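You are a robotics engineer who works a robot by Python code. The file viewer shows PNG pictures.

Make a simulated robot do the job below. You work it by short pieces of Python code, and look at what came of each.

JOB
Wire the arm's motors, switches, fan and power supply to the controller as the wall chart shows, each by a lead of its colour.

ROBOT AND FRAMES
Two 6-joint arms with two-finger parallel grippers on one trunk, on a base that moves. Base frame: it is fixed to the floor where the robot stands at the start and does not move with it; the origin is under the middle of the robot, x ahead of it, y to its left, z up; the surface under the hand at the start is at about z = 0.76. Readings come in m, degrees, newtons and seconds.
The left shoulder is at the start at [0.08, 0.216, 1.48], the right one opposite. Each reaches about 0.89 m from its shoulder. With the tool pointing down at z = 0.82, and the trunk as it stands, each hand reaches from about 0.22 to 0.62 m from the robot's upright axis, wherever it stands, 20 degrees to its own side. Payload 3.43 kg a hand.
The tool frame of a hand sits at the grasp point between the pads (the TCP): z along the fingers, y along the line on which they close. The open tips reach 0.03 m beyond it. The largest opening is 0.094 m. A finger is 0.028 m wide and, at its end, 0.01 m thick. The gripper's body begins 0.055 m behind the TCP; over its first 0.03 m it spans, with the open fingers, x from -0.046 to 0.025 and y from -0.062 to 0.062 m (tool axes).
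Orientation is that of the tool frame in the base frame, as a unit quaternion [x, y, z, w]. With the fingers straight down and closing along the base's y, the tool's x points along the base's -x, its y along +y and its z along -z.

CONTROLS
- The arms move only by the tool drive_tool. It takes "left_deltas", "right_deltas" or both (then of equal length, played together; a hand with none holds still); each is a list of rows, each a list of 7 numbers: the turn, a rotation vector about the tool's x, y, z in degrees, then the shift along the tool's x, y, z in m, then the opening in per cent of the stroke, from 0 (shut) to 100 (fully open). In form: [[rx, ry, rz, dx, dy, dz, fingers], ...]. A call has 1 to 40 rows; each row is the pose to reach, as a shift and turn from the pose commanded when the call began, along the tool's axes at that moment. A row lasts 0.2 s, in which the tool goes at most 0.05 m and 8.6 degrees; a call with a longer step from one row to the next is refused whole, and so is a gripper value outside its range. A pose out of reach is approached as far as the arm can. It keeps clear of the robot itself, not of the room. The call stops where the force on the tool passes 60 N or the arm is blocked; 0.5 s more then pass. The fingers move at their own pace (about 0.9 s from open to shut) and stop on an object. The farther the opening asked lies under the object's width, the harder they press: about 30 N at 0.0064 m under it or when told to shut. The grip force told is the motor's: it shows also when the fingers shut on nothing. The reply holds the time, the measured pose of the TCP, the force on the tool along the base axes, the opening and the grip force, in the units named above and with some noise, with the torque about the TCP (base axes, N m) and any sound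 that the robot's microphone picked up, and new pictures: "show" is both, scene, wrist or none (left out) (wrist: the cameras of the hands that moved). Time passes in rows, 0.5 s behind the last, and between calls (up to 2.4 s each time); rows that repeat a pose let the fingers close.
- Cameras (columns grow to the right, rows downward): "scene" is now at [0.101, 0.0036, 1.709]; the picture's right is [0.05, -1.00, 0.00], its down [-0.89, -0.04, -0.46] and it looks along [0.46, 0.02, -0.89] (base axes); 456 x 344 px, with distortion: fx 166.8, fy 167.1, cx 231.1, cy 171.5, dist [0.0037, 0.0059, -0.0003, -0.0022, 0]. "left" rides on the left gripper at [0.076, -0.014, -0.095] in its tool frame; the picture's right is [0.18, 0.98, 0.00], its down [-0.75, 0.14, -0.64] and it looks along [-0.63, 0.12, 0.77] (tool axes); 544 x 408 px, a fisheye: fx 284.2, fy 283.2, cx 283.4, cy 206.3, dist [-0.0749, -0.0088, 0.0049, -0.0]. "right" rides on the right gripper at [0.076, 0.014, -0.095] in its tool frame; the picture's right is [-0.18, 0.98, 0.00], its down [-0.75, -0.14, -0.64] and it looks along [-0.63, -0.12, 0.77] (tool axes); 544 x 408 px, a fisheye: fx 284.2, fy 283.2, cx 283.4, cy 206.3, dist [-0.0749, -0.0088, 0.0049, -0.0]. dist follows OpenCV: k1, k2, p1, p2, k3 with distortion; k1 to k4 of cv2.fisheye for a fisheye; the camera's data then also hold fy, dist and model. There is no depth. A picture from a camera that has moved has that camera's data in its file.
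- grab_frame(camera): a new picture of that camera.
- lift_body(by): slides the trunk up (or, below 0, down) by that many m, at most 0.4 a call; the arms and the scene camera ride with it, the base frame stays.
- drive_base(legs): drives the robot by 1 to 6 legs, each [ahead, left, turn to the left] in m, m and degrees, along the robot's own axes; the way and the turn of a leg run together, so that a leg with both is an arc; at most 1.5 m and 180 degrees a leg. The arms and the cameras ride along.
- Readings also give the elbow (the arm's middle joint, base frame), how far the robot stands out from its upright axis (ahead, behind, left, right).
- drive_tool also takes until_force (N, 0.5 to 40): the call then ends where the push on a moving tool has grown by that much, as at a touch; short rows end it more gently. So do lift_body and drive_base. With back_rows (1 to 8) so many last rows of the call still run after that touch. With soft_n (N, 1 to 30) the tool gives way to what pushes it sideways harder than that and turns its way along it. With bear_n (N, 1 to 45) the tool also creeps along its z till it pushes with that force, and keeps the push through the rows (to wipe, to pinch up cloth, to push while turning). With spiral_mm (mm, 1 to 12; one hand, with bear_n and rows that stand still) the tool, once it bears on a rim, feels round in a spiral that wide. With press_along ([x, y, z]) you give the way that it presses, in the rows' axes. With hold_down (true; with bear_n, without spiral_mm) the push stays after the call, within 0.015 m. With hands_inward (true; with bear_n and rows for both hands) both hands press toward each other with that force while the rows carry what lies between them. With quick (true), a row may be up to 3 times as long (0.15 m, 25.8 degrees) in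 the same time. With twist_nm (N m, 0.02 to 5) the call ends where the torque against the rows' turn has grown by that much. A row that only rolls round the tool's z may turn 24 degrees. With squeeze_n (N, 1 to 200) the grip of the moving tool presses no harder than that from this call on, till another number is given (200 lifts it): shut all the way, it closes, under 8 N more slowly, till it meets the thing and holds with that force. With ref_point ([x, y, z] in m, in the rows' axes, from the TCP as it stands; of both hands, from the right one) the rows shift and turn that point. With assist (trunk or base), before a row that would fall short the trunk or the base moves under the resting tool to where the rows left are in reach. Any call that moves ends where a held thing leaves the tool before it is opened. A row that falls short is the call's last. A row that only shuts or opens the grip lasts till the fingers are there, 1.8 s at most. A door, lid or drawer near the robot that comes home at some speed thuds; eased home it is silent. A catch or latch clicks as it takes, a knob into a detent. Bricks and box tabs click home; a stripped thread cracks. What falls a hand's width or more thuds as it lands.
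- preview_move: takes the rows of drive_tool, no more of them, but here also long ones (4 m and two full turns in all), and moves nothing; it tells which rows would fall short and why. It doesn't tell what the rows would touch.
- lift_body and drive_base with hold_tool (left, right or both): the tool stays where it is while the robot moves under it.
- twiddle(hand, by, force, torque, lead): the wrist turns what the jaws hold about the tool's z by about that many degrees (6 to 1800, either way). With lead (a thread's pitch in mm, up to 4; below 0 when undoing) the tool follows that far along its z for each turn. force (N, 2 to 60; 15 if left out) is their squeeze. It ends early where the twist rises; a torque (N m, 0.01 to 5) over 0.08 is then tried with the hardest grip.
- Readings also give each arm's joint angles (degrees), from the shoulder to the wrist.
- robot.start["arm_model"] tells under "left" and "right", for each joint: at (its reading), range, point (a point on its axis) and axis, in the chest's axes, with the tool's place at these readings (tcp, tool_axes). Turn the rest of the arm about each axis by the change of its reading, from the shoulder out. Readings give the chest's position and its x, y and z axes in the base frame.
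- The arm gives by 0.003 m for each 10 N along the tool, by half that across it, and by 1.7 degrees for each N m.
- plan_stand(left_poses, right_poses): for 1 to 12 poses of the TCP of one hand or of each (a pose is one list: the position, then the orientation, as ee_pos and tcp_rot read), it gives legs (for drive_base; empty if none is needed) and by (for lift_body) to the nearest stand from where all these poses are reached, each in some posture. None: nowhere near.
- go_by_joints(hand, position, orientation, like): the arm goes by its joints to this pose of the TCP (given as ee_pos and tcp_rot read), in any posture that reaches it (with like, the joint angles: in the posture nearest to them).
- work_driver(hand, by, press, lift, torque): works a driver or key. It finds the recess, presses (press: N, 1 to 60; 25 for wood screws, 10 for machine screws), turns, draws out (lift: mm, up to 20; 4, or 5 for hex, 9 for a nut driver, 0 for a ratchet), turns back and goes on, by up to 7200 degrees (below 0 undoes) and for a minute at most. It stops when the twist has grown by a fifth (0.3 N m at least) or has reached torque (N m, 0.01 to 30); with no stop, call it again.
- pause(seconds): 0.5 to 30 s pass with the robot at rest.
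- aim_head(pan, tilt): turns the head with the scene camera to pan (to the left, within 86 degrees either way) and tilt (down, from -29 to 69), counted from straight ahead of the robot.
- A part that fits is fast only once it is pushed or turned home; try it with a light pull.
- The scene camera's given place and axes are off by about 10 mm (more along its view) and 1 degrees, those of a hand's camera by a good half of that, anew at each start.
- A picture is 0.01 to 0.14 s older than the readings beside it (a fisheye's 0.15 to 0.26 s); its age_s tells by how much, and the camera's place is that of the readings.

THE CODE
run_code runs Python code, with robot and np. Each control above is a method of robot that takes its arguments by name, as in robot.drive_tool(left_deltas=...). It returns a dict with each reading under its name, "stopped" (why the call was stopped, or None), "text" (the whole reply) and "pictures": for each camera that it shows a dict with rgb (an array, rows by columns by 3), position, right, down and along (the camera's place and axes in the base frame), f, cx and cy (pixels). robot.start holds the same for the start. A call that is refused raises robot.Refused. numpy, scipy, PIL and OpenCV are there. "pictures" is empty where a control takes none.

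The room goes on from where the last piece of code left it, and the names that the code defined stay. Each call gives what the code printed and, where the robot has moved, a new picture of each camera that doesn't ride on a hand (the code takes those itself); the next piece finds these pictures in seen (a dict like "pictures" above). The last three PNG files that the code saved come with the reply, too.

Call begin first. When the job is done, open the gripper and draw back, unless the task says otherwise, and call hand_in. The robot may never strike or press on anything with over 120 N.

Request:
begin()

```text
The code runs in /workdir/runs/start0.
clock: 0.0
left_ee_pos: [0.577, 0.2727, 1.0693]
left_tcp_rot: [0.0, 1.0, 0.0, 0.001]
left_wrist_force: [-0.2, 0.4, 0.7]
left_torque: [-0.02, 0.0, 0.0]
left_gripper_width: 0.094
left_gripper_force: 0.1
left_joint angles: [6.5, 26.9, 0.0, 88.4, 0.0, -115.2, -6.5]
left_elbow: [0.2785, 0.2389, 1.177]
right_ee_pos: [0.5206, -0.1891, 1.0306]
right_tcp_rot: [0.001, 1.0, 0.001, 0.0]
right_wrist_force: [1.0, -0.5, 0.0]
right_torque: [0.02, 0.0, 0.0]
right_gripper_width: 0.0942
right_gripper_force: 0.0
right_joint angles: [-3.4, 16.2, 0.0, 97.6, 0.0, -113.8, 3.4]
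right_elbow: [0.2162, -0.2077, 1.1409]
trunk travel left (down, up): [-0.811, 0.029]
robot x, y, heading: [-0.0016, 0.001, 0.2]
stands out: [0.624, 0.332, 0.335, 0.304]
chest position: [-0.0002, -0.0017, 1.4799]
chest axes: [[1.0, 0.0, -0.0003], [0.0, 1.0, 0.0], [0.0003, 0.0, 1.0]]
head pan, tilt: [2.9, 62.5]
at 0 s; pictures: scene
```

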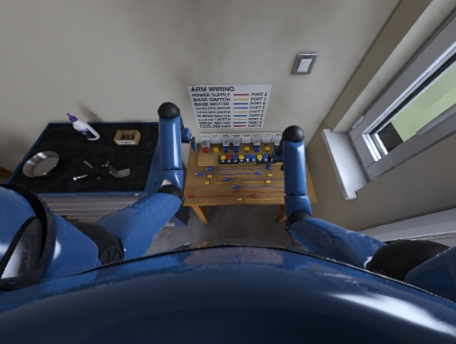

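```python
from PIL import Image
import cv2, json
print(robot.start.keys())
for c in ['scene','left','right']:
    r = robot.grab_frame(camera=c)
    p = r['pictures'][c]
    print(c, {k:v for k,v in p.items() if k!='rgb'})
    im = Image.fromarray(p['rgb'])
    im = im.resize((im.width*2, im.height*2), Image.LANCZOS)
    im.save(f'{c}.png')
print(robot.start['arm_model'])
```

```text
dict_keys(['stopped', 'text', 'clock', 'left_ee_pos', 'left_tcp_rot', 'left_wrist_force', 'left_torque', 'left_gripper_width', 'left_gripper_force', 'left_joint angles', 'left_elbow', 'right_ee_pos', 'right_tcp_rot', 'right_wrist_force', 'right_torque', 'right_gripper_width', 'right_gripper_force', 'right_joint angles', 'right_elbow', 'trunk travel left (down, up)', 'robot x, y, heading', 'stands out', 'chest position', 'chest axes', 'head pan, tilt', 'pictures', 'arm_model'])
scene {'position': array([0.101 , 0.0036, 1.709 ]), 'right': array([ 0.0506, -0.9987,  0.    ]), 'down': array([-0.8863, -0.0449, -0.461 ]), 'along': array([ 0.4604,  0.0233, -0.8874]), 'f': 166.8, 'cx': 231.1, 'cy': 171.5, 'fy': 167.1, 'dist': array([ 0.0037,  0.0059, -0.0003, -0.0022,  0.    ]), 'model': 'radial', 'age_s': 0.045}
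left {'position': array([0.5  , 0.258, 1.165]), 'right': array([-1.836e-01,  9.830e-01, -4.000e-04]), 'down': array([0.7522, 0.1408, 0.6436]), 'along': array([ 0.6328,  0.1179, -0.7653]), 'f': 284.2, 'cx': 283.4, 'cy': 206.3, 'fy': 283.2, 'dist': array([-0.0749, -0.0088,  0.0049, -0.    ]), 'model': 'fisheye', 'age_s': 0.195}
right {'position': array([ 0.4462, -0.1744,  1.1263]), 'right': array([ 1.856e-01,  9.826e-01, -5.000e-04]), 'down': array([ 0.7534, -0.1419,  0.6421]), 'along': array([ 0.6308, -0.1196, -0.7667]), 'f': 284.2, 'cx': 283.4, 'cy': 206.3, 'fy': 283.2, 'dist': array([-0.0749, -0.0088,  0.0049, -0.    ]), 'model': 'fisheye', 'age_s': 0.195}
{'left': {'at': [6.54, 26.94, 0.0, 88.37, 0.0, -115.17, -6.54], 'range': [[-107.0, 107.0], [-66.0, 124.0], [0.0, 0.0], [2.0, 147.0], [-164.0, 164.0], [-115.0, 115.0], [-172.0, 172.0]], 'point': [[0.0796, 0.2156, 0.1021], [0.0796, 0.2156, 0.0002], [0.1286, 0.2212, -0.0967], [0.2756, 0.2381, -0.306], [0.3826, 0.2503, -0.296], [0.5765, 0.2726, -0.2036], [0.5767, 0.2726, -0.2736]], 'axis': [[-0.0003, 0.0, 1.0], [0.1139, -0.9935, 0.0], [0.0, 0.0, 0.0], [0.1139, -0.9935, 0.0], [-0.898, -0.1029, -0.4278], [0.1139, -0.9935, 0.0], [-0.0028, -0.0004, 1.0]], 'slides': [False, False, False, False, False, False, False], 'tcp': [0.5771, 0.2726, -0.4086], 'tool_axes': [[-1.0, -0.0001, -0.0028], [-0.0001, 1.0, 0.0004], [0.0028, 0.0004, -1.0]]}, 'right': {'at': [-3.38, 16.2, 0.0, 97.61, 0.0, -113.81, 3.39], 'range': [[-107.0, 107.0], [-66.0, 124.0], [0.0, 0.0], [2.0, 147.0], [-164.0, 164.0], [-115.0, 115.0], [-172.0, 172.0]], 'point': [[0.0796, -0.2157, 0.1021], [0.0796, -0.2157, 0.0002], [0.1099, -0.2139, -0.1042], [0.2161, -0.2076, -0.3375], [0.3238, -0.2012, -0.3303], [0.521, -0.1896, -0.2431], [0.521, -0.1896, -0.3131]], 'axis': [[0.0003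, 0.0, -1.0], [0.059, -0.9983, 0.0], [0.0, 0.0, 0.0], [0.059, -0.9983, 0.0], [0.9132, 0.054, 0.4039], [0.059, -0.9983, 0.0], [0.0002, 0.0, -1.0]], 'slides': [False, False, False, False, False, False, False], 'tcp': [0.5211, -0.1896, -0.4481], 'tool_axes': [[-1.0, 0.0001, -0.0002], [0.0001, 1.0, 0.0], [0.0002, 0.0, -1.0]]}}
at 0 s; pictures: scene.png, left.png, right.png
```

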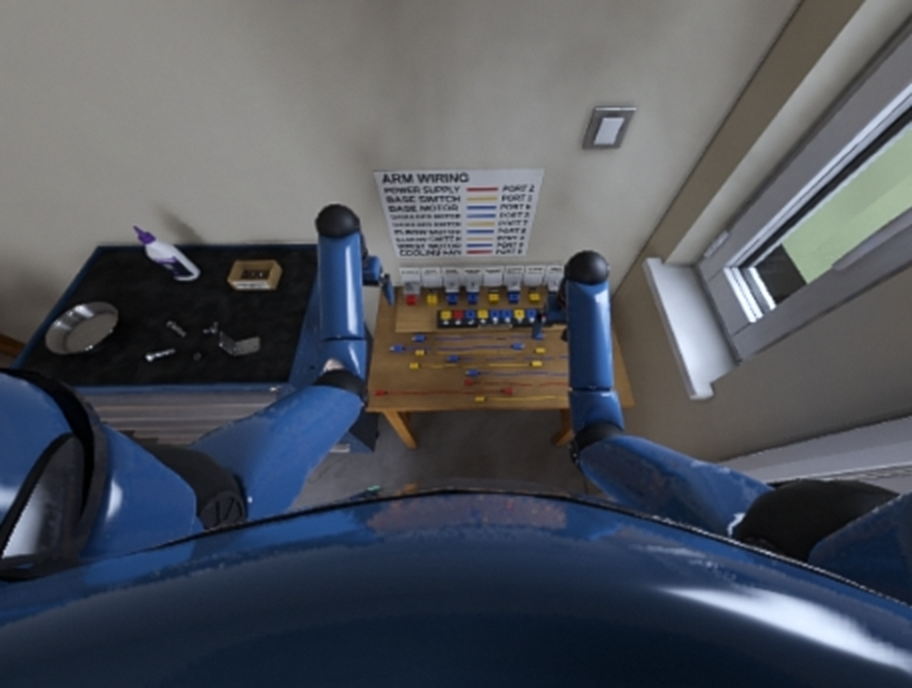

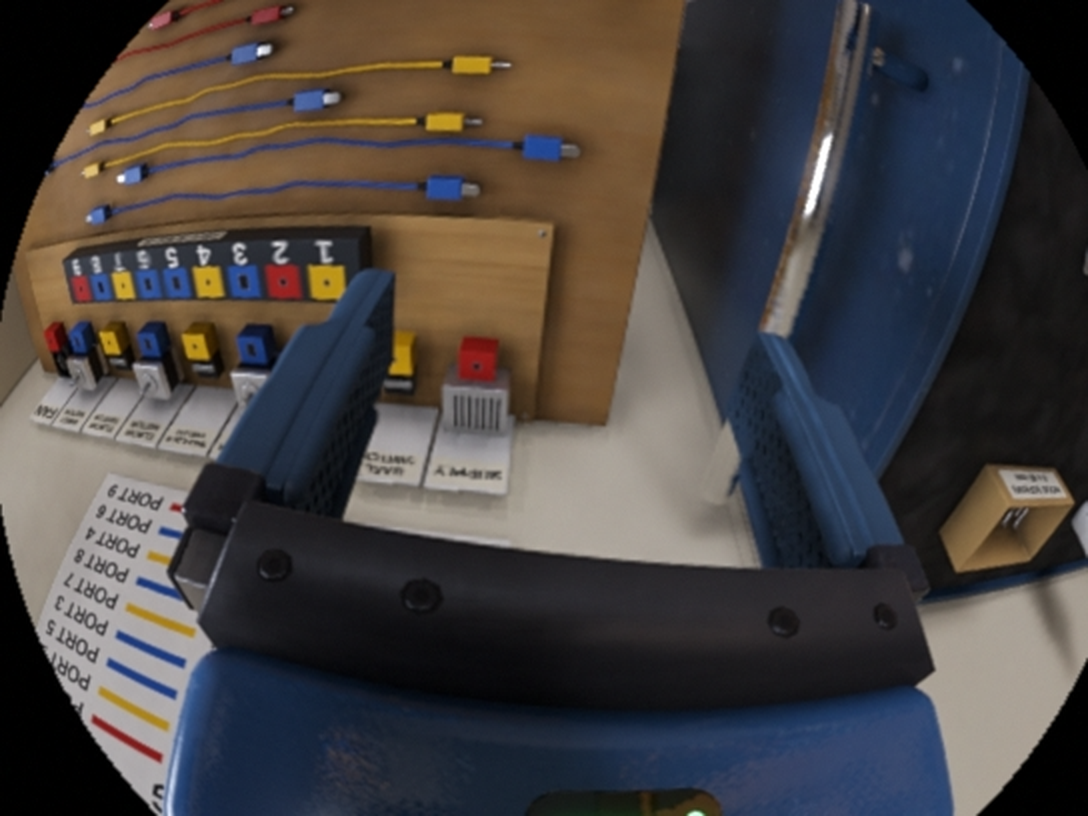

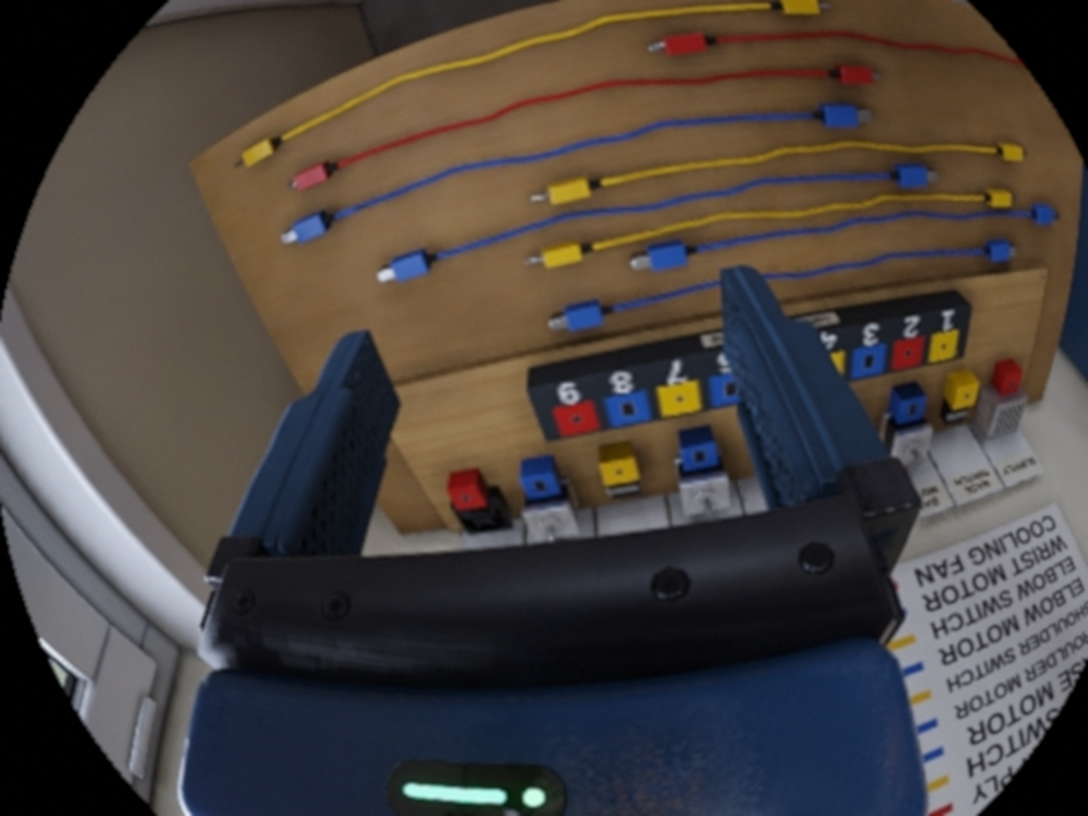

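```python
src = r'''
import numpy as np, cv2, pickle
from PIL import Image, ImageDraw
from scipy.spatial.transform import Rotation as Rot
def camR(p):
    R=np.array([p['right'],p['down'],p['along']]).T
    u,s,vt=np.linalg.svd(R); return u@vt
def proj(p,X):
    X=np.atleast_2d(np.array(X,float))
    Xc=(X-p['position'])@camR(p)
    d=p['dist']
    if p['model']=='fisheye':
        r=np.hypot(Xc[:,0],Xc[:,1]); th=np.arctan2(r,Xc[:,2])
        td=th*(1+d[0]*th**2+d[1]*th**4+d[2]*th**6+d[3]*th**8)
        s=td/np.maximum(r,1e-12)
        return np.c_[p['cx']+p['f']*Xc[:,0]*s,p['cy']+p['fy']*Xc[:,1]*s]
    x=Xc[:,0]/Xc[:,2];y=Xc[:,1]/Xc[:,2];r2=x*x+y*y
    k=1+d[0]*r2+d[1]*r2**2+d[4]*r2**3
    xd=x*k+2*d[2]*x*y+d[3]*(r2+2*x*x); yd=y*k+d[2]*(r2+2*y*y)+2*d[3]*x*y
    return np.c_[p['cx']+p['f']*xd,p['cy']+p['fy']*yd]
def rayc(p,uv):
    uv=np.atleast_2d(np.array(uv,float)); d=p['dist']
    x=(uv[:,0]-p['cx'])/p['f'];y=(uv[:,1]-p['cy'])/p['fy']
    if p['model']=='fisheye':
        td=np.hypot(x,y);th=td.copy()
        for i in range(20):
            f=th*(1+d[0]*th**2+d[1]*th**4+d[2]*th**6+d[3]*th**8)-td
            g=1+3*d[0]*th**2+5*d[1]*th**4+7*d[2]*th**6+9*d[3]*th**8
            th=th-f/g
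        s=np.sin(th)/np.maximum(td,1e-12)
        return np.c_[x*s,y*s,np.cos(th)]
    K=np.array([[p['f'],0,p['cx']],[0,p['fy'],p['cy']],[0,0,1]])
    n=cv2.undistortPoints(uv.reshape(-1,1,2),K,np.array(d)).reshape(-1,2)
    v=np.c_[n,np.ones(len(n))]; return v/np.linalg.norm(v,axis=1)[:,None]
def ray(p,uv): return rayc(p,uv)@camR(p).T
def onz(p,uv,z):
    r=ray(p,uv); t=(z-p['position'][2])/r[:,2]
    return p['position']+r*t[:,None]
def tri(obs):
    A=np.zeros((3,3));b=np.zeros(3)
    for p,uv in obs:
        r=ray(p,uv)[0];M=np.eye(3)-np.outer(r,r);A+=M;b+=M@p['position']
    X=np.linalg.solve(A,b)
    return X,[np.round(proj(p,X)[0]-np.array(uv),1) for p,uv in obs]
def plane(p,O,U,V,w,h,res):
    # image of the plane O+u*U+v*V ; u to right (0..w), v downward (0..h)
    nu=int(round(w/res));nv=int(round(h/res))
    uu,vv=np.meshgrid(np.arange(nu)*res,np.arange(nv)*res)
    X=np.array(O)+uu.reshape(-1,1)*np.array(U)+vv.reshape(-1,1)*np.array(V)
    q=proj(p,X).astype(np.float32)
    return cv2.remap(p['rgb'],q[:,0].reshape(nv,nu),q[:,1].reshape(nv,nu),cv2.INTER_CUBIC)
def ortho(p,z,x0,x1,y0,y1,res=0.0005,grid=0.02,name=None):
    im=plane(p,[x1,y1,z],[0,-1,0],[-1,0,0],y1-y0,x1-x0,res)
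    if grid:
        im=im.copy()
        for x in np.arange(np.ceil(x0/grid)*grid,x1,grid):
            v=int(round((x1-x)/res)); cv2.line(im,(0,v),(10,v),(255,255,255),1); cv2.putText(im,'%.3f'%x,(12,v+4),0,0.35,(255,255,255),1)
            for y in np.arange(np.ceil(y0/grid)*grid,y1,grid):
                u=int(round((y1-y)/res)); cv2.circle(im,(u,v),1,(0,255,0),-1)
        for i,y in enumerate(np.arange(np.ceil(y0/grid)*grid,y1,grid)):
            u=int(round((y1-y)/res)); cv2.line(im,(u,0),(u,10),(255,255,255),1); cv2.putText(im,'%.3f'%y,(u-18,22+10*(i%2)),0,0.35,(255,255,255),1)
    if name: Image.fromarray(im).save(name)
    return im
def save(p,name,k=2,rot=False):
    im=Image.fromarray(p['rgb']); im=im.resize((im.width*k,im.height*k),Image.LANCZOS)
    if rot: im=im.rotate(180)
    im.save(name)
def crop(p,u0,v0,u1,v1,name=None,k=6,step=10):
    u0,v0,u1,v1=[int(a) for a in (u0,v0,u1,v1)]
    im=Image.fromarray(p['rgb']).crop((u0,v0,u1,v1)).resize(((u1-u0)*k,(v1-v0)*k),Image.BICUBIC)
    d=ImageDraw.Draw(im)
    if step:
        for u in range((u0+step-1)//step*step,u1,step):
            x=(u-u0+.5)*k; d.line([(x,0),(x,6)],fill=(0,255,0)); d.text((x-8,7),str(u),fill=(0,255,0))
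        for v in range((v0+step-1)//step*step,v1,step):
            y=(v-v0+.5)*k; d.line([(0,y),(6,y)],fill=(0,255,0)); d.text((8,y-5),str(v),fill=(0,255,0))
    if name: im.save(name)
    return im
'''
open('lib.py','w').write(src); exec(src)
np.set_printoptions(precision=4,suppress=True,linewidth=150)
PL=robot.grab_frame(camera='left')['pictures']['left']
r=robot.grab_frame(camera='right'); PR=r['pictures']['right']
print(r.keys()); print(r['text'])
ortho(PR,0.76,0.30,0.85,-0.45,0.35,res=0.0007,grid=0.05,name='a.png')
ortho(PL,0.76,0.30,0.85,-0.45,0.35,res=0.0007,grid=0.05,name='b.png')
print(tri([(PL,(326/2,283/2)),(PR,(944/2,346/2))]))
print(tri([(PL,(80/2,288/2)),(PR,(576/2,419/2))]))
print(tri([(PL,(554/2,224/2)),(PR,(1046/2,268/2))]))
print(tri([(PL,(445/2,188/2)),(PR,(998/2,251/2))]))
print(tri([(PL,(478/2,365/2)),(PR,(1008/2,382/2))]))
```

```text
dict_keys(['stopped', 'text', 'taken', 'pictures'])
taken
(array([0.7109, 0.1056, 0.7908]), [array([ 0.3, -1.1]), array([-0.,  1.])])
(array([ 0.7329, -0.2214,  0.7899]), [array([ 0.2, -0.8]), array([-0. ,  1.1])])
(array([0.6545, 0.2769, 0.755 ]), [array([ 0.1, -0.3]), array([-0. ,  0.3])])
(array([0.6365, 0.1899, 0.7543]), [array([ 0.2, -0.5]), array([-0. ,  0.5])])
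(array([0.7826, 0.2346, 0.7743]), [array([ 0.3, -1. ]), array([-0. ,  0.8])])
at 0 s; pictures: a.png, b.png
```

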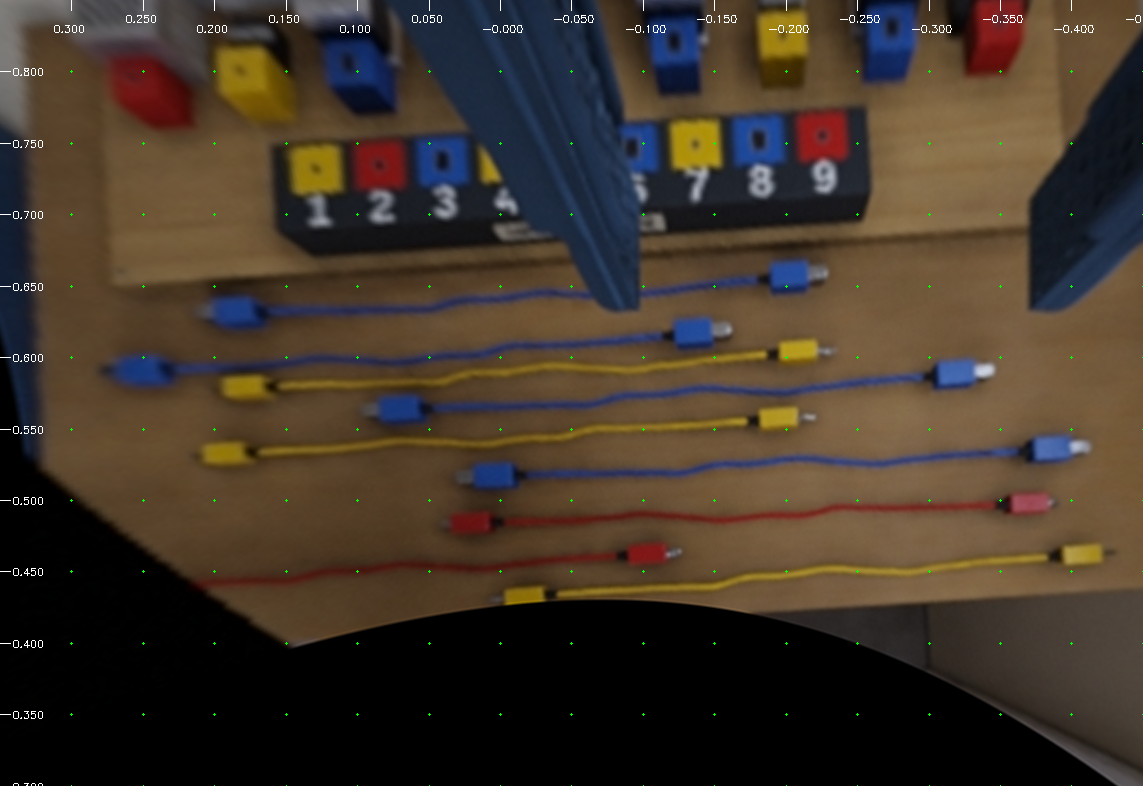

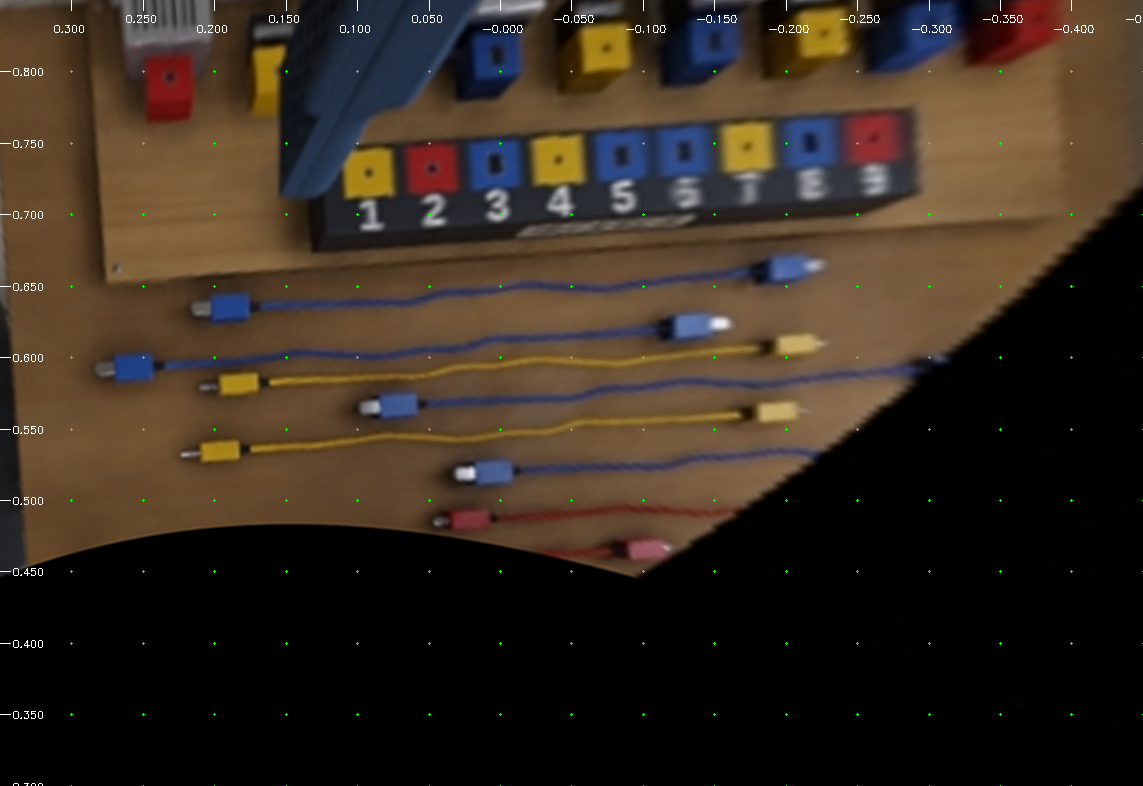

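```python
src2 = r'''
from scipy.optimize import least_squares
from scipy.spatial.transform import Slerp
LAST={'r':robot.start}
PICS=[]
def upd(r):
    if 'left_ee_pos' in r: LAST['r']=r
    return r
def pose(h,r=None):
    r=r or LAST['r']
    return np.array(r[h+'_ee_pos'],float), Rot.from_quat(r[h+'_tcp_rot']).as_matrix()
def st(r=None,hs=('left','right')):
    r=r or LAST['r']
    for h in hs:
        p,R=pose(h,r)
        print(h,'p',p,'z',R[:,2].round(3),'x',R[:,0].round(3),'F',r[h+'_wrist_force'],'w',r[h+'_gripper_width'],r[h+'_gripper_force'],'q',r[h+'_joint angles'])
    print('stopped',r['stopped'],'clock',r['clock'],'base',r['robot x, y, heading'],'chest',r['chest position'])
    for k in r:
        if 'sound' in k or 'heard' in k: print(k,r[k])
GRIP={'left':100,'right':100}
def mkrows(h,wps,step=0.035,astep=7.0,grip=None,start=None,ref=None):
    # wps: list of (p,R); ref: point in tool frame that moves straight
    p0,R0=start if start is not None else pose(h)
    g=GRIP[h] if grip is None else grip
    rows=[];pa,Ra=p0,R0
    ref=np.zeros(3) if ref is None else np.array(ref)
    for pb,Rb in wps:
        pb=np.array(pb,float)
        rv=Rot.from_matrix(Ra.T@Rb).as_rotvec()
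        d=max(np.linalg.norm(pb-pa),np.linalg.norm(pb+Rb@ref-pa-Ra@ref))
        n=max(1,int(np.ceil(d/step)),int(np.ceil(np.degrees(np.linalg.norm(rv))/astep)))
        for i in range(1,n+1):
            s=i/n;R=Ra@Rot.from_rotvec(rv*s).as_matrix()
            p=(pa+Ra@ref)*(1-s)+(pb+Rb@ref)*s-R@ref
            rows.append(list(np.degrees(Rot.from_matrix(R0.T@R).as_rotvec()))+list(R0.T@(p-p0))+[g])
        pa,Ra=pb,Rb
    return [[float(a) for a in r] for r in rows]
def Rdown(yaw=0):
    return Rot.from_euler('z',yaw,degrees=True).as_matrix()@np.diag([-1.,1,-1])
def Rax(ax,deg): 
    ax=np.array(ax,float); return Rot.from_rotvec(ax/np.linalg.norm(ax)*np.radians(deg)).as_matrix()
def Rzx(z,x):
    z=np.array(z,float);z/=np.linalg.norm(z);x=np.array(x,float);x=x-z*(x@z);x/=np.linalg.norm(x)
    return np.array([x,np.cross(z,x),z]).T
AM=robot.start['arm_model']
def fk(h,q,pts=False):
    m=AM[h];R=np.eye(3);t=np.zeros(3);P=[]
    for i in range(7):
        pt=np.array(m['point'][i]);P.append(R@pt+t)
        ax=np.array(m['axis'][i])
        if np.linalg.norm(ax)<0.5: continue
        Ri=Rax(ax,q[i]-m['at'][i])
        t=R@(pt-Ri@pt)+t;R=R@Ri
    p=R@np.array(m['tcp'])+t;Rt=R@np.array(m['tool_axes']).T
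    return (p,Rt,P) if pts else (p,Rt)
'''
open('lib2.py','w').write(src2); exec(src2)
p,R=pose('right')
rows=mkrows('right',[(p+[0,0,-0.02],Rdown(-150))])
print(robot.preview_move(right_deltas=rows)['text'])
r=upd(robot.drive_tool(right_deltas=rows,show='wrist'))
print(r['text'])
save(r['pictures']['right'],'a.png'); PB=r['pictures']['right']
print(fk('right',r['right_joint angles']))
```

```text
every row is in reach
clock: 4.8
left_ee_pos: [0.5773, 0.2727, 1.0689]
left_tcp_rot: [0.0, 1.0, 0.0, 0.001]
left_wrist_force: [0.1, -0.6, -0.2]
left_torque: [0.01, -0.03, -0.02]
left_gripper_width: 0.094
left_gripper_force: 0.0
left_joint angles: [6.5, 27.0, 0.0, 88.2, 0.0, -115.1, -6.5]
left_elbow: [0.2785, 0.2389, 1.177]
right_ee_pos: [0.5218, -0.1907, 1.0109]
right_tcp_rot: [0.966, 0.259, -0.002, -0.001]
right_wrist_force: [0.3, -1.0, -0.5]
right_torque: [0.01, 0.02, 0.0]
right_gripper_width: 0.0942
right_gripper_force: 0.0
right_joint angles: [-3.3, 15.6, 0.0, 94.9, 0.1, -110.7, 153.2]
right_elbow: [0.2137, -0.2103, 1.1442]
right joints allow a turn about the tool's z of: [10.0, -320.0]
trunk travel left (down, up): [-0.811, 0.029]
robot x, y, heading: [-0.0016, 0.001, 0.2]
stands out: [0.624, 0.332, 0.335, 0.304]
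chest position: [-0.0002, -0.0017, 1.4799]
chest axes: [[1.0, 0.0, -0.0003], [0.0, 1.0, 0.0], [0.0003, 0.0, 1.0]]
head pan, tilt: [2.9, 62.5]
(array([ 0.5217, -0.1899, -0.4673]), array([[ 0.8648,  0.5021, -0.0034],
       [ 0.5021, -0.8648,  0.0014],
       [-0.0022, -0.0029, -1.    ]]))
at 5 s; pictures: scene, a.png
```

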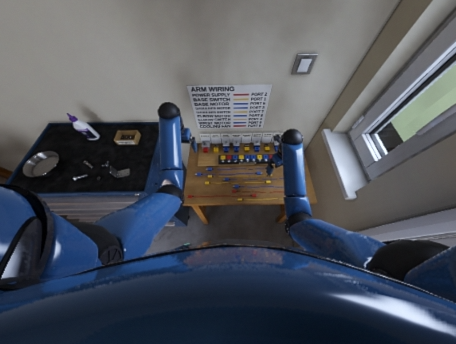

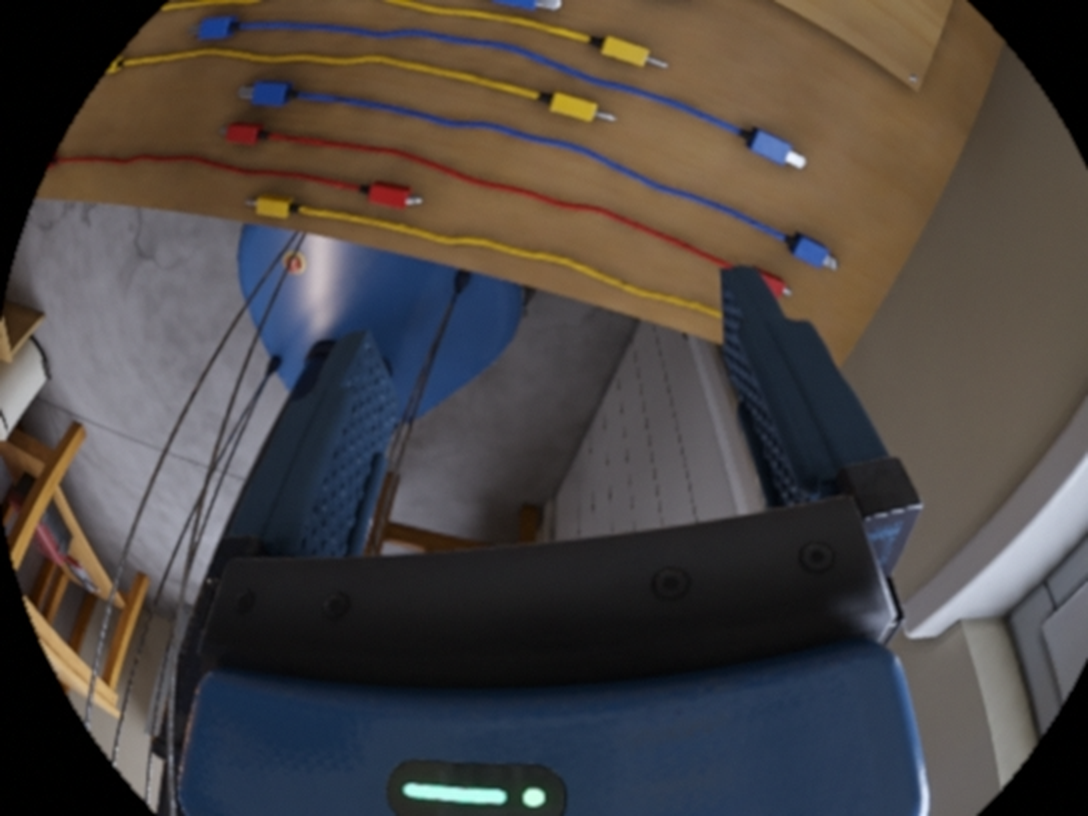

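```python
p,R=pose('right')
Rt=Rzx([-0.15,0.8,-0.6],[1,0,0])
rows=mkrows('right',[([0.52,-0.10,1.0],Rt)])
print(robot.preview_move(right_deltas=rows)['text'])
r=upd(robot.drive_tool(right_deltas=rows,show='wrist'))
st()
save(r['pictures']['right'],'a.png'); PB2=r['pictures']['right']
```

```text
right hand would fall short: row 7, 8, 9 (row 7: joint 6 at its end (1 is at the shoulder); short by 0.007 m and 3.0 degrees; another posture of the arm reaches the last pose; with assist the robot looks for a place from which the rows are in reach)
left p [0.5773 0.2726 1.0689] z [ 0.002  0.    -1.   ] x [-1.     0.    -0.002] F [-0.4, -0.3, -0.1] w 0.094 0.1 q [6.5, 27.0, 0.0, 88.2, 0.0, -115.1, -6.5]
right p [ 0.5218 -0.1263  1.0022] z [-0.154  0.585 -0.796] x [ 0.972  0.236 -0.015] F [-0.5, -0.2, 0.4] w 0.0942 0.1 q [3.7, 19.1, 0.0, 80.5, 37.3, -108.7, 172.4]
stopped None clock 6.6 base [-0.0016, 0.001, 0.2] chest [-0.0002, -0.0018, 1.4799]
at 7 s; pictures: scene, a.png
```

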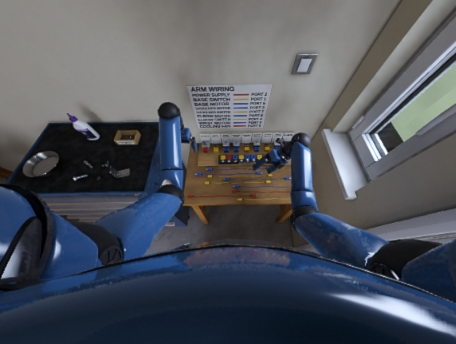

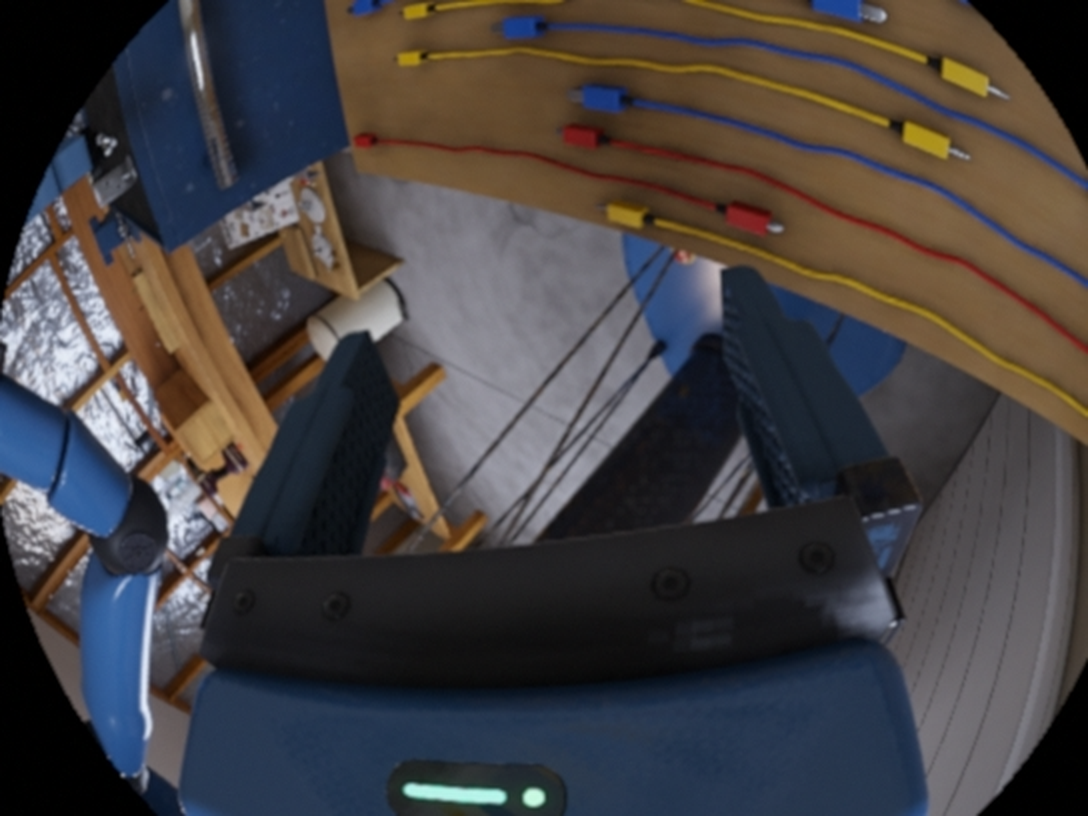

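```python
def pl(p,a,b):
    r=ray(p,np.array([a,b])/2); n=np.cross(r[0],r[1]); n/=np.linalg.norm(n); return n,n@p['position']
def line2(A,B,zs):
    for z in zs:
        print(np.linalg.solve(np.array([A[0],B[0],[0,0,1]]),[A[1],B[1],z]))
print('A');line2(pl(PB,(296,232),(90,700)),pl(PB2,(665,248),(440,510)),[0.2,0.5,0.75,1.0])
print('B');line2(pl(PB,(304,234),(130,720)),pl(PB2,(675,256),(505,535)),[0.2,0.5,0.75,1.0])
print(tri([(PB,(294/2,263/2)),(PB2,(683/2,256/2))]))
print(tri([(PB,(274/2,362/2)),(PB2,(657/2,348/2))]))
print('edge',onz(PB,np.array([(40,199),(300,228),(640,322)])/2,0.747),onz(PB2,np.array([(355,174),(620,230),(1000,392)])/2,0.747))
def go(h,wps,show=None,check=True,**kw):
    mk={k:kw.pop(k) for k in ('step','astep','grip','ref','start') if k in kw}
    if 'grip' in mk: GRIP[h]=mk['grip']
    rows=mkrows(h,wps,**mk)
    assert len(rows)<=40,len(rows)
    if check:
        t=robot.preview_move(**{h+'_deltas':rows})['text']
        if 'every row is in reach' not in t: raise RuntimeError(t)
    if show: kw['show']=show
    r=upd(robot.drive_tool(**{h+'_deltas':rows},**kw))
    if r['stopped']: print('STOPPED',r['stopped'])
    return r
go('right',[([0.52,-0.19,1.02],Rdown(-150)),([0.52,-0.19,1.02],Rdown(-75)),([0.52,-0.19,1.02],Rdown(0))])
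st()
```

```text
A
[ 1.4931 -0.5648  0.2   ]
[ 1.2955 -0.4878  0.5   ]
[ 1.1309 -0.4236  0.75  ]
[ 0.9663 -0.3595  1.    ]
B
[0.2978 0.1057 0.2   ]
[ 0.4385 -0.0026  0.5   ]
[ 0.5558 -0.0929  0.75  ]
[ 0.6731 -0.1832  1.    ]
(array([0.2499, 0.0593, 0.5286]), [array([3.1, 0.8]), array([-3.3, -1.4])])
(array([0.1063, 0.07  , 0.5491]), [array([3.4, 0.5]), array([-3.5, -1.2])])
edge [[ 0.3986  0.3351  0.747 ]
 [ 0.4116 -0.021   0.747 ]
 [ 0.4114 -0.2852  0.747 ]] [[ 0.3715  0.3642  0.747 ]
 [ 0.3988  0.0126  0.747 ]
 [ 0.4154 -0.2907  0.747 ]]
left p [0.5772 0.2727 1.0689] z [ 0.002  0.    -1.   ] x [-1.     0.    -0.002] F [0.5, 0.8, 0.3] w 0.094 0.1 q [6.5, 27.0, 0.0, 88.2, 0.0, -115.1, -6.5]
right p [ 0.5205 -0.1909  1.0201] z [-0.006  0.    -1.   ] x [-1.     0.     0.006] F [-0.5, -0.8, -1.4] w 0.0942 0.0 q [-3.2, 15.6, 0.0, 96.3, 0.1, -112.2, 3.3]
stopped None clock 12.6 base [-0.0016, 0.001, 0.2] chest [-0.0002, -0.0017, 1.4799]
at 13 s; pictures: scene
```

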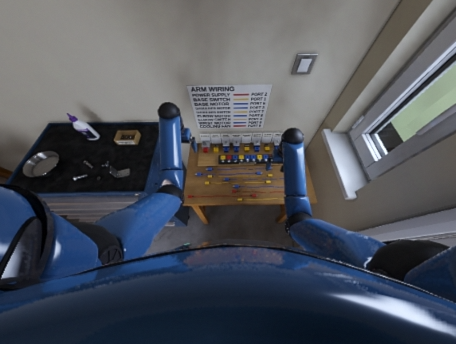

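```python
def snap(h,wait=0.0,n=1):
    if wait: upd(robot.pause(seconds=wait))
    ps=[robot.grab_frame(camera=h)['pictures'][h] for i in range(n)]
    p=dict(ps[-1])
    if n>1:
        p['rgb']=np.mean([q['rgb'].astype(float) for q in ps],0).round().astype(np.uint8)
        for k in ('position','right','down','along'): p[k]=np.mean([q[k] for q in ps],0)
    p['hand']=h; p['r']=LAST['r']; PICS.append(p); return p
go('left',[([0.50,0.17,1.04],Rdown(0)),([0.50,0.17,1.02],Rdown(75)),([0.50,0.17,1.0],Rdown(150))])
PB3=snap('left',0.5); save(PB3,'a.png'); st()
for i in range(4):
    q=robot.grab_frame(camera='left')['pictures']['left']; print(q['position'],q['right'],q['along'],q['age_s'])
for i in range(4):
    r=robot.pause(seconds=0.5); print(r['left_ee_pos'],r['left_tcp_rot'],r['left_wrist_force'],r['left_torque'],r['clock'])
```

```text
Traceback (most recent call last):
  File "code6", line 10, in <module>
    go('left',[([0.50,0.17,1.04],Rdown(0)),([0.50,0.17,1.02],Rdown(75)),([0.50,0.17,1.0],Rdown(150))])
    ~~^^^^^^^^^^^^^^^^^^^^^^^^^^^^^^^^^^^^^^^^^^^^^^^^^^^^^^^^^^^^^^^^^^^^^^^^^^^^^^^^^^^^^^^^^^^^^^^^
  File "code5", line 19, in go
    if 'every row is in reach' not in t: raise RuntimeError(t)
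                                         ^^^^^^^^^^^^^^^^^^^^^
RuntimeError: left hand would fall short: row 1, 2, 3, 4, 5, 6 (row 1: joint 5 at its end (1 is at the shoulder); short by 0.022 m and 0.0 degrees; another posture of the arm reaches the last pose; with assist the robot looks for a place from which the rows are in reach)
at 13 s; pictures: scene
```

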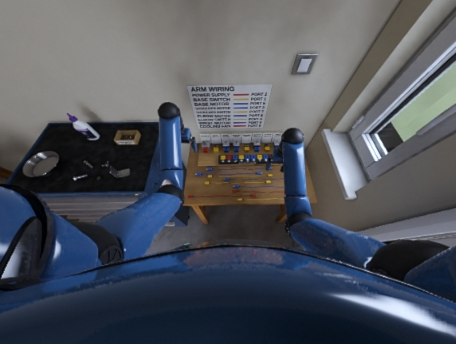

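```python
go('left',[([0.58,0.20,1.04],Rdown(0)),([0.54,0.17,1.0],Rdown(75)),([0.50,0.17,0.98],Rdown(150))])
PB3=snap('left',0.5); save(PB3,'a.png'); st()
for i in range(4):
    q=robot.grab_frame(camera='left')['pictures']['left']; print(q['position'],q['right'],q['along'],q['age_s'])
for i in range(4):
    r=robot.pause(seconds=0.5); print(r['left_ee_pos'],r['left_tcp_rot'],r['left_wrist_force'],r['left_torque'],r['clock'])
```

```text
left p [0.5004 0.17   0.9811] z [-0.001  0.002 -1.   ] x [ 0.866 -0.5   -0.002] F [0.2, 0.1, -0.4] w 0.094 0.0 q [-6.3, 11.5, 0.0, 94.8, -0.2, -106.4, 156.3]
right p [ 0.521  -0.1916  1.0207] z [-0.006  0.002 -1.   ] x [-1.    -0.     0.006] F [0.3, 0.1, -0.3] w 0.0942 0.1 q [-3.3, 15.7, 0.0, 96.3, 0.1, -112.3, 3.5]
stopped None clock 18.4 base [-0.0016, 0.001, 0.2] chest [-0.0003, -0.0017, 1.4799]
[0.575  0.1424 1.076 ] [-0.3319 -0.9433 -0.001 ] [-0.6094  0.2152 -0.7631] 0.194
[0.575  0.1424 1.076 ] [-0.3319 -0.9433 -0.001 ] [-0.6094  0.2152 -0.7631] 0.194
[0.575  0.1424 1.076 ] [-0.3319 -0.9433 -0.001 ] [-0.6094  0.2152 -0.7631] 0.194
[0.575  0.1424 1.076 ] [-0.3319 -0.9433 -0.001 ] [-0.6094  0.2152 -0.7631] 0.194
[0.5005, 0.17, 0.9811] [0.966, -0.259, -0.001, -0.001] [-0.3, 0.6, -0.4] [0.01, -0.02, 0.03] 18.9
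[0.5005, 0.17, 0.9811] [0.966, -0.259, -0.001, -0.001] [-0.4, -0.7, 0.4] [0.01, 0.01, 0.0] 19.4
[0.5005, 0.17, 0.9811] [0.966, -0.259, -0.001, -0.001] [-0.2, 0.3, -0.2] [-0.01, -0.01, 0.01] 19.9
[0.5005, 0.17, 0.9811] [0.966, -0.259, -0.001, -0.001] [0.0, -0.8, -0.4] [0.01, 0.0, 0.02] 20.5
at 20 s; pictures: scene, a.png
```

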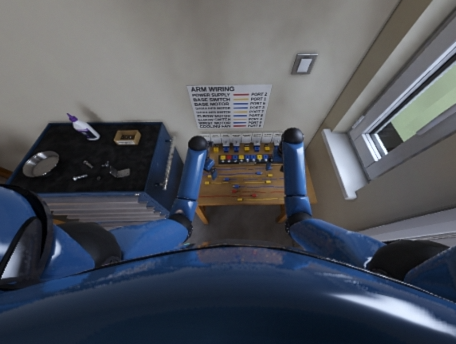

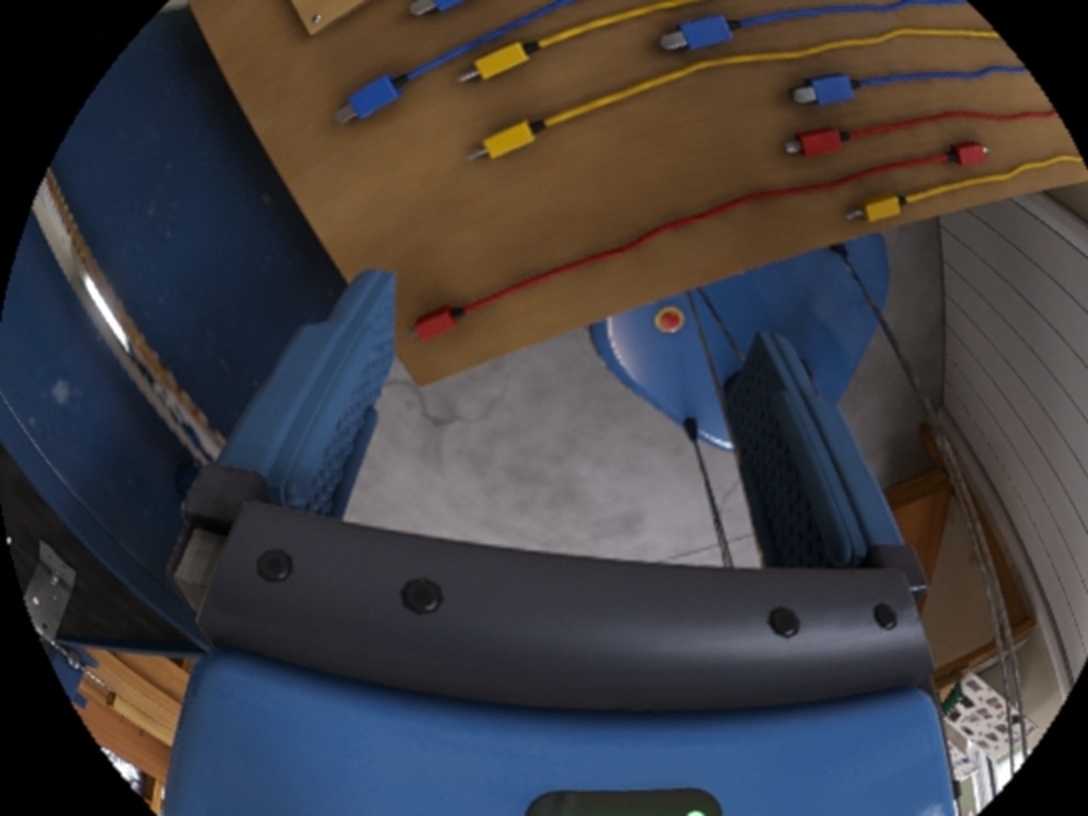

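```python
print(tri([(PB,(294/2,263/2)),(PB3,(670/2,320/2))]))
print(tri([(PB,(274/2,362/2)),(PB3,(691/2,428/2))]))
print(tri([(PB,(462/2,280/2)),(PB3,(840/2,250/2))]))
print('A');line2(pl(PB,(296,232),(90,700)),pl(PB3,(688,292),(728,420)),[0.2,0.5,0.75,1.0])
print('B');line2(pl(PB,(304,234),(130,720)),pl(PB3,(700,290),(744,360)),[0.2,0.5,0.75,1.0])
print('edge',onz(PB3,np.array([(421,385),(700,288),(1080,182),(200,10)])/2,0.747))
print(tri([(PB2,(364/2,141/2)),(PB3,(435/2,324/2))]))
print(tri([(PB,(272/2,207/2)),(PB3,(883/2,209/2))]))
print(tri([(PB,(270/2,95/2)),(PB3,(831/2,90/2))]))
S=robot.grab_frame(camera='scene')['pictures']['scene']
crop(S,150,70,330,230,'a.png',k=6)
```

```text
(array([0.1362, 0.1394, 0.36  ]), [array([-1.2,  3.3]), array([-0.8, -3.7])])
(array([-0.044 ,  0.1516,  0.4005]), [array([-1.4,  3.6]), array([-0.6, -4.1])])
(array([ 0.1882, -0.1386,  0.3728]), [array([-1.2,  3.3]), array([-0.8, -3.5])])
A
[0.2927 0.1077 0.2   ]
[0.2285 0.11   0.5   ]
[0.1751 0.1119 0.75  ]
[0.1216 0.1138 1.    ]
B
[0.2493 0.1277 0.2   ]
[0.2285 0.0927 0.5   ]
[0.2112 0.0635 0.75  ]
[0.1939 0.0343 1.    ]
edge [[ 0.3741  0.3292  0.747 ]
 [ 0.3855  0.1158  0.747 ]
 [ 0.4148 -0.2812  0.747 ]
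 [ 0.7218  0.3476  0.747 ]]
(array([0.4378, 0.2778, 0.7822]), [array([-0.2,  1.2]), array([-0.9, -1.9])])
(array([ 0.4357, -0.0098,  0.7821]), [array([-1. ,  3.3]), array([-1. , -3.6])])
(array([0.514 , 0.0095, 0.7754]), [array([-0.9,  2.9]), array([-1.1, -3.3])])
at 20 s; pictures: a.png
```

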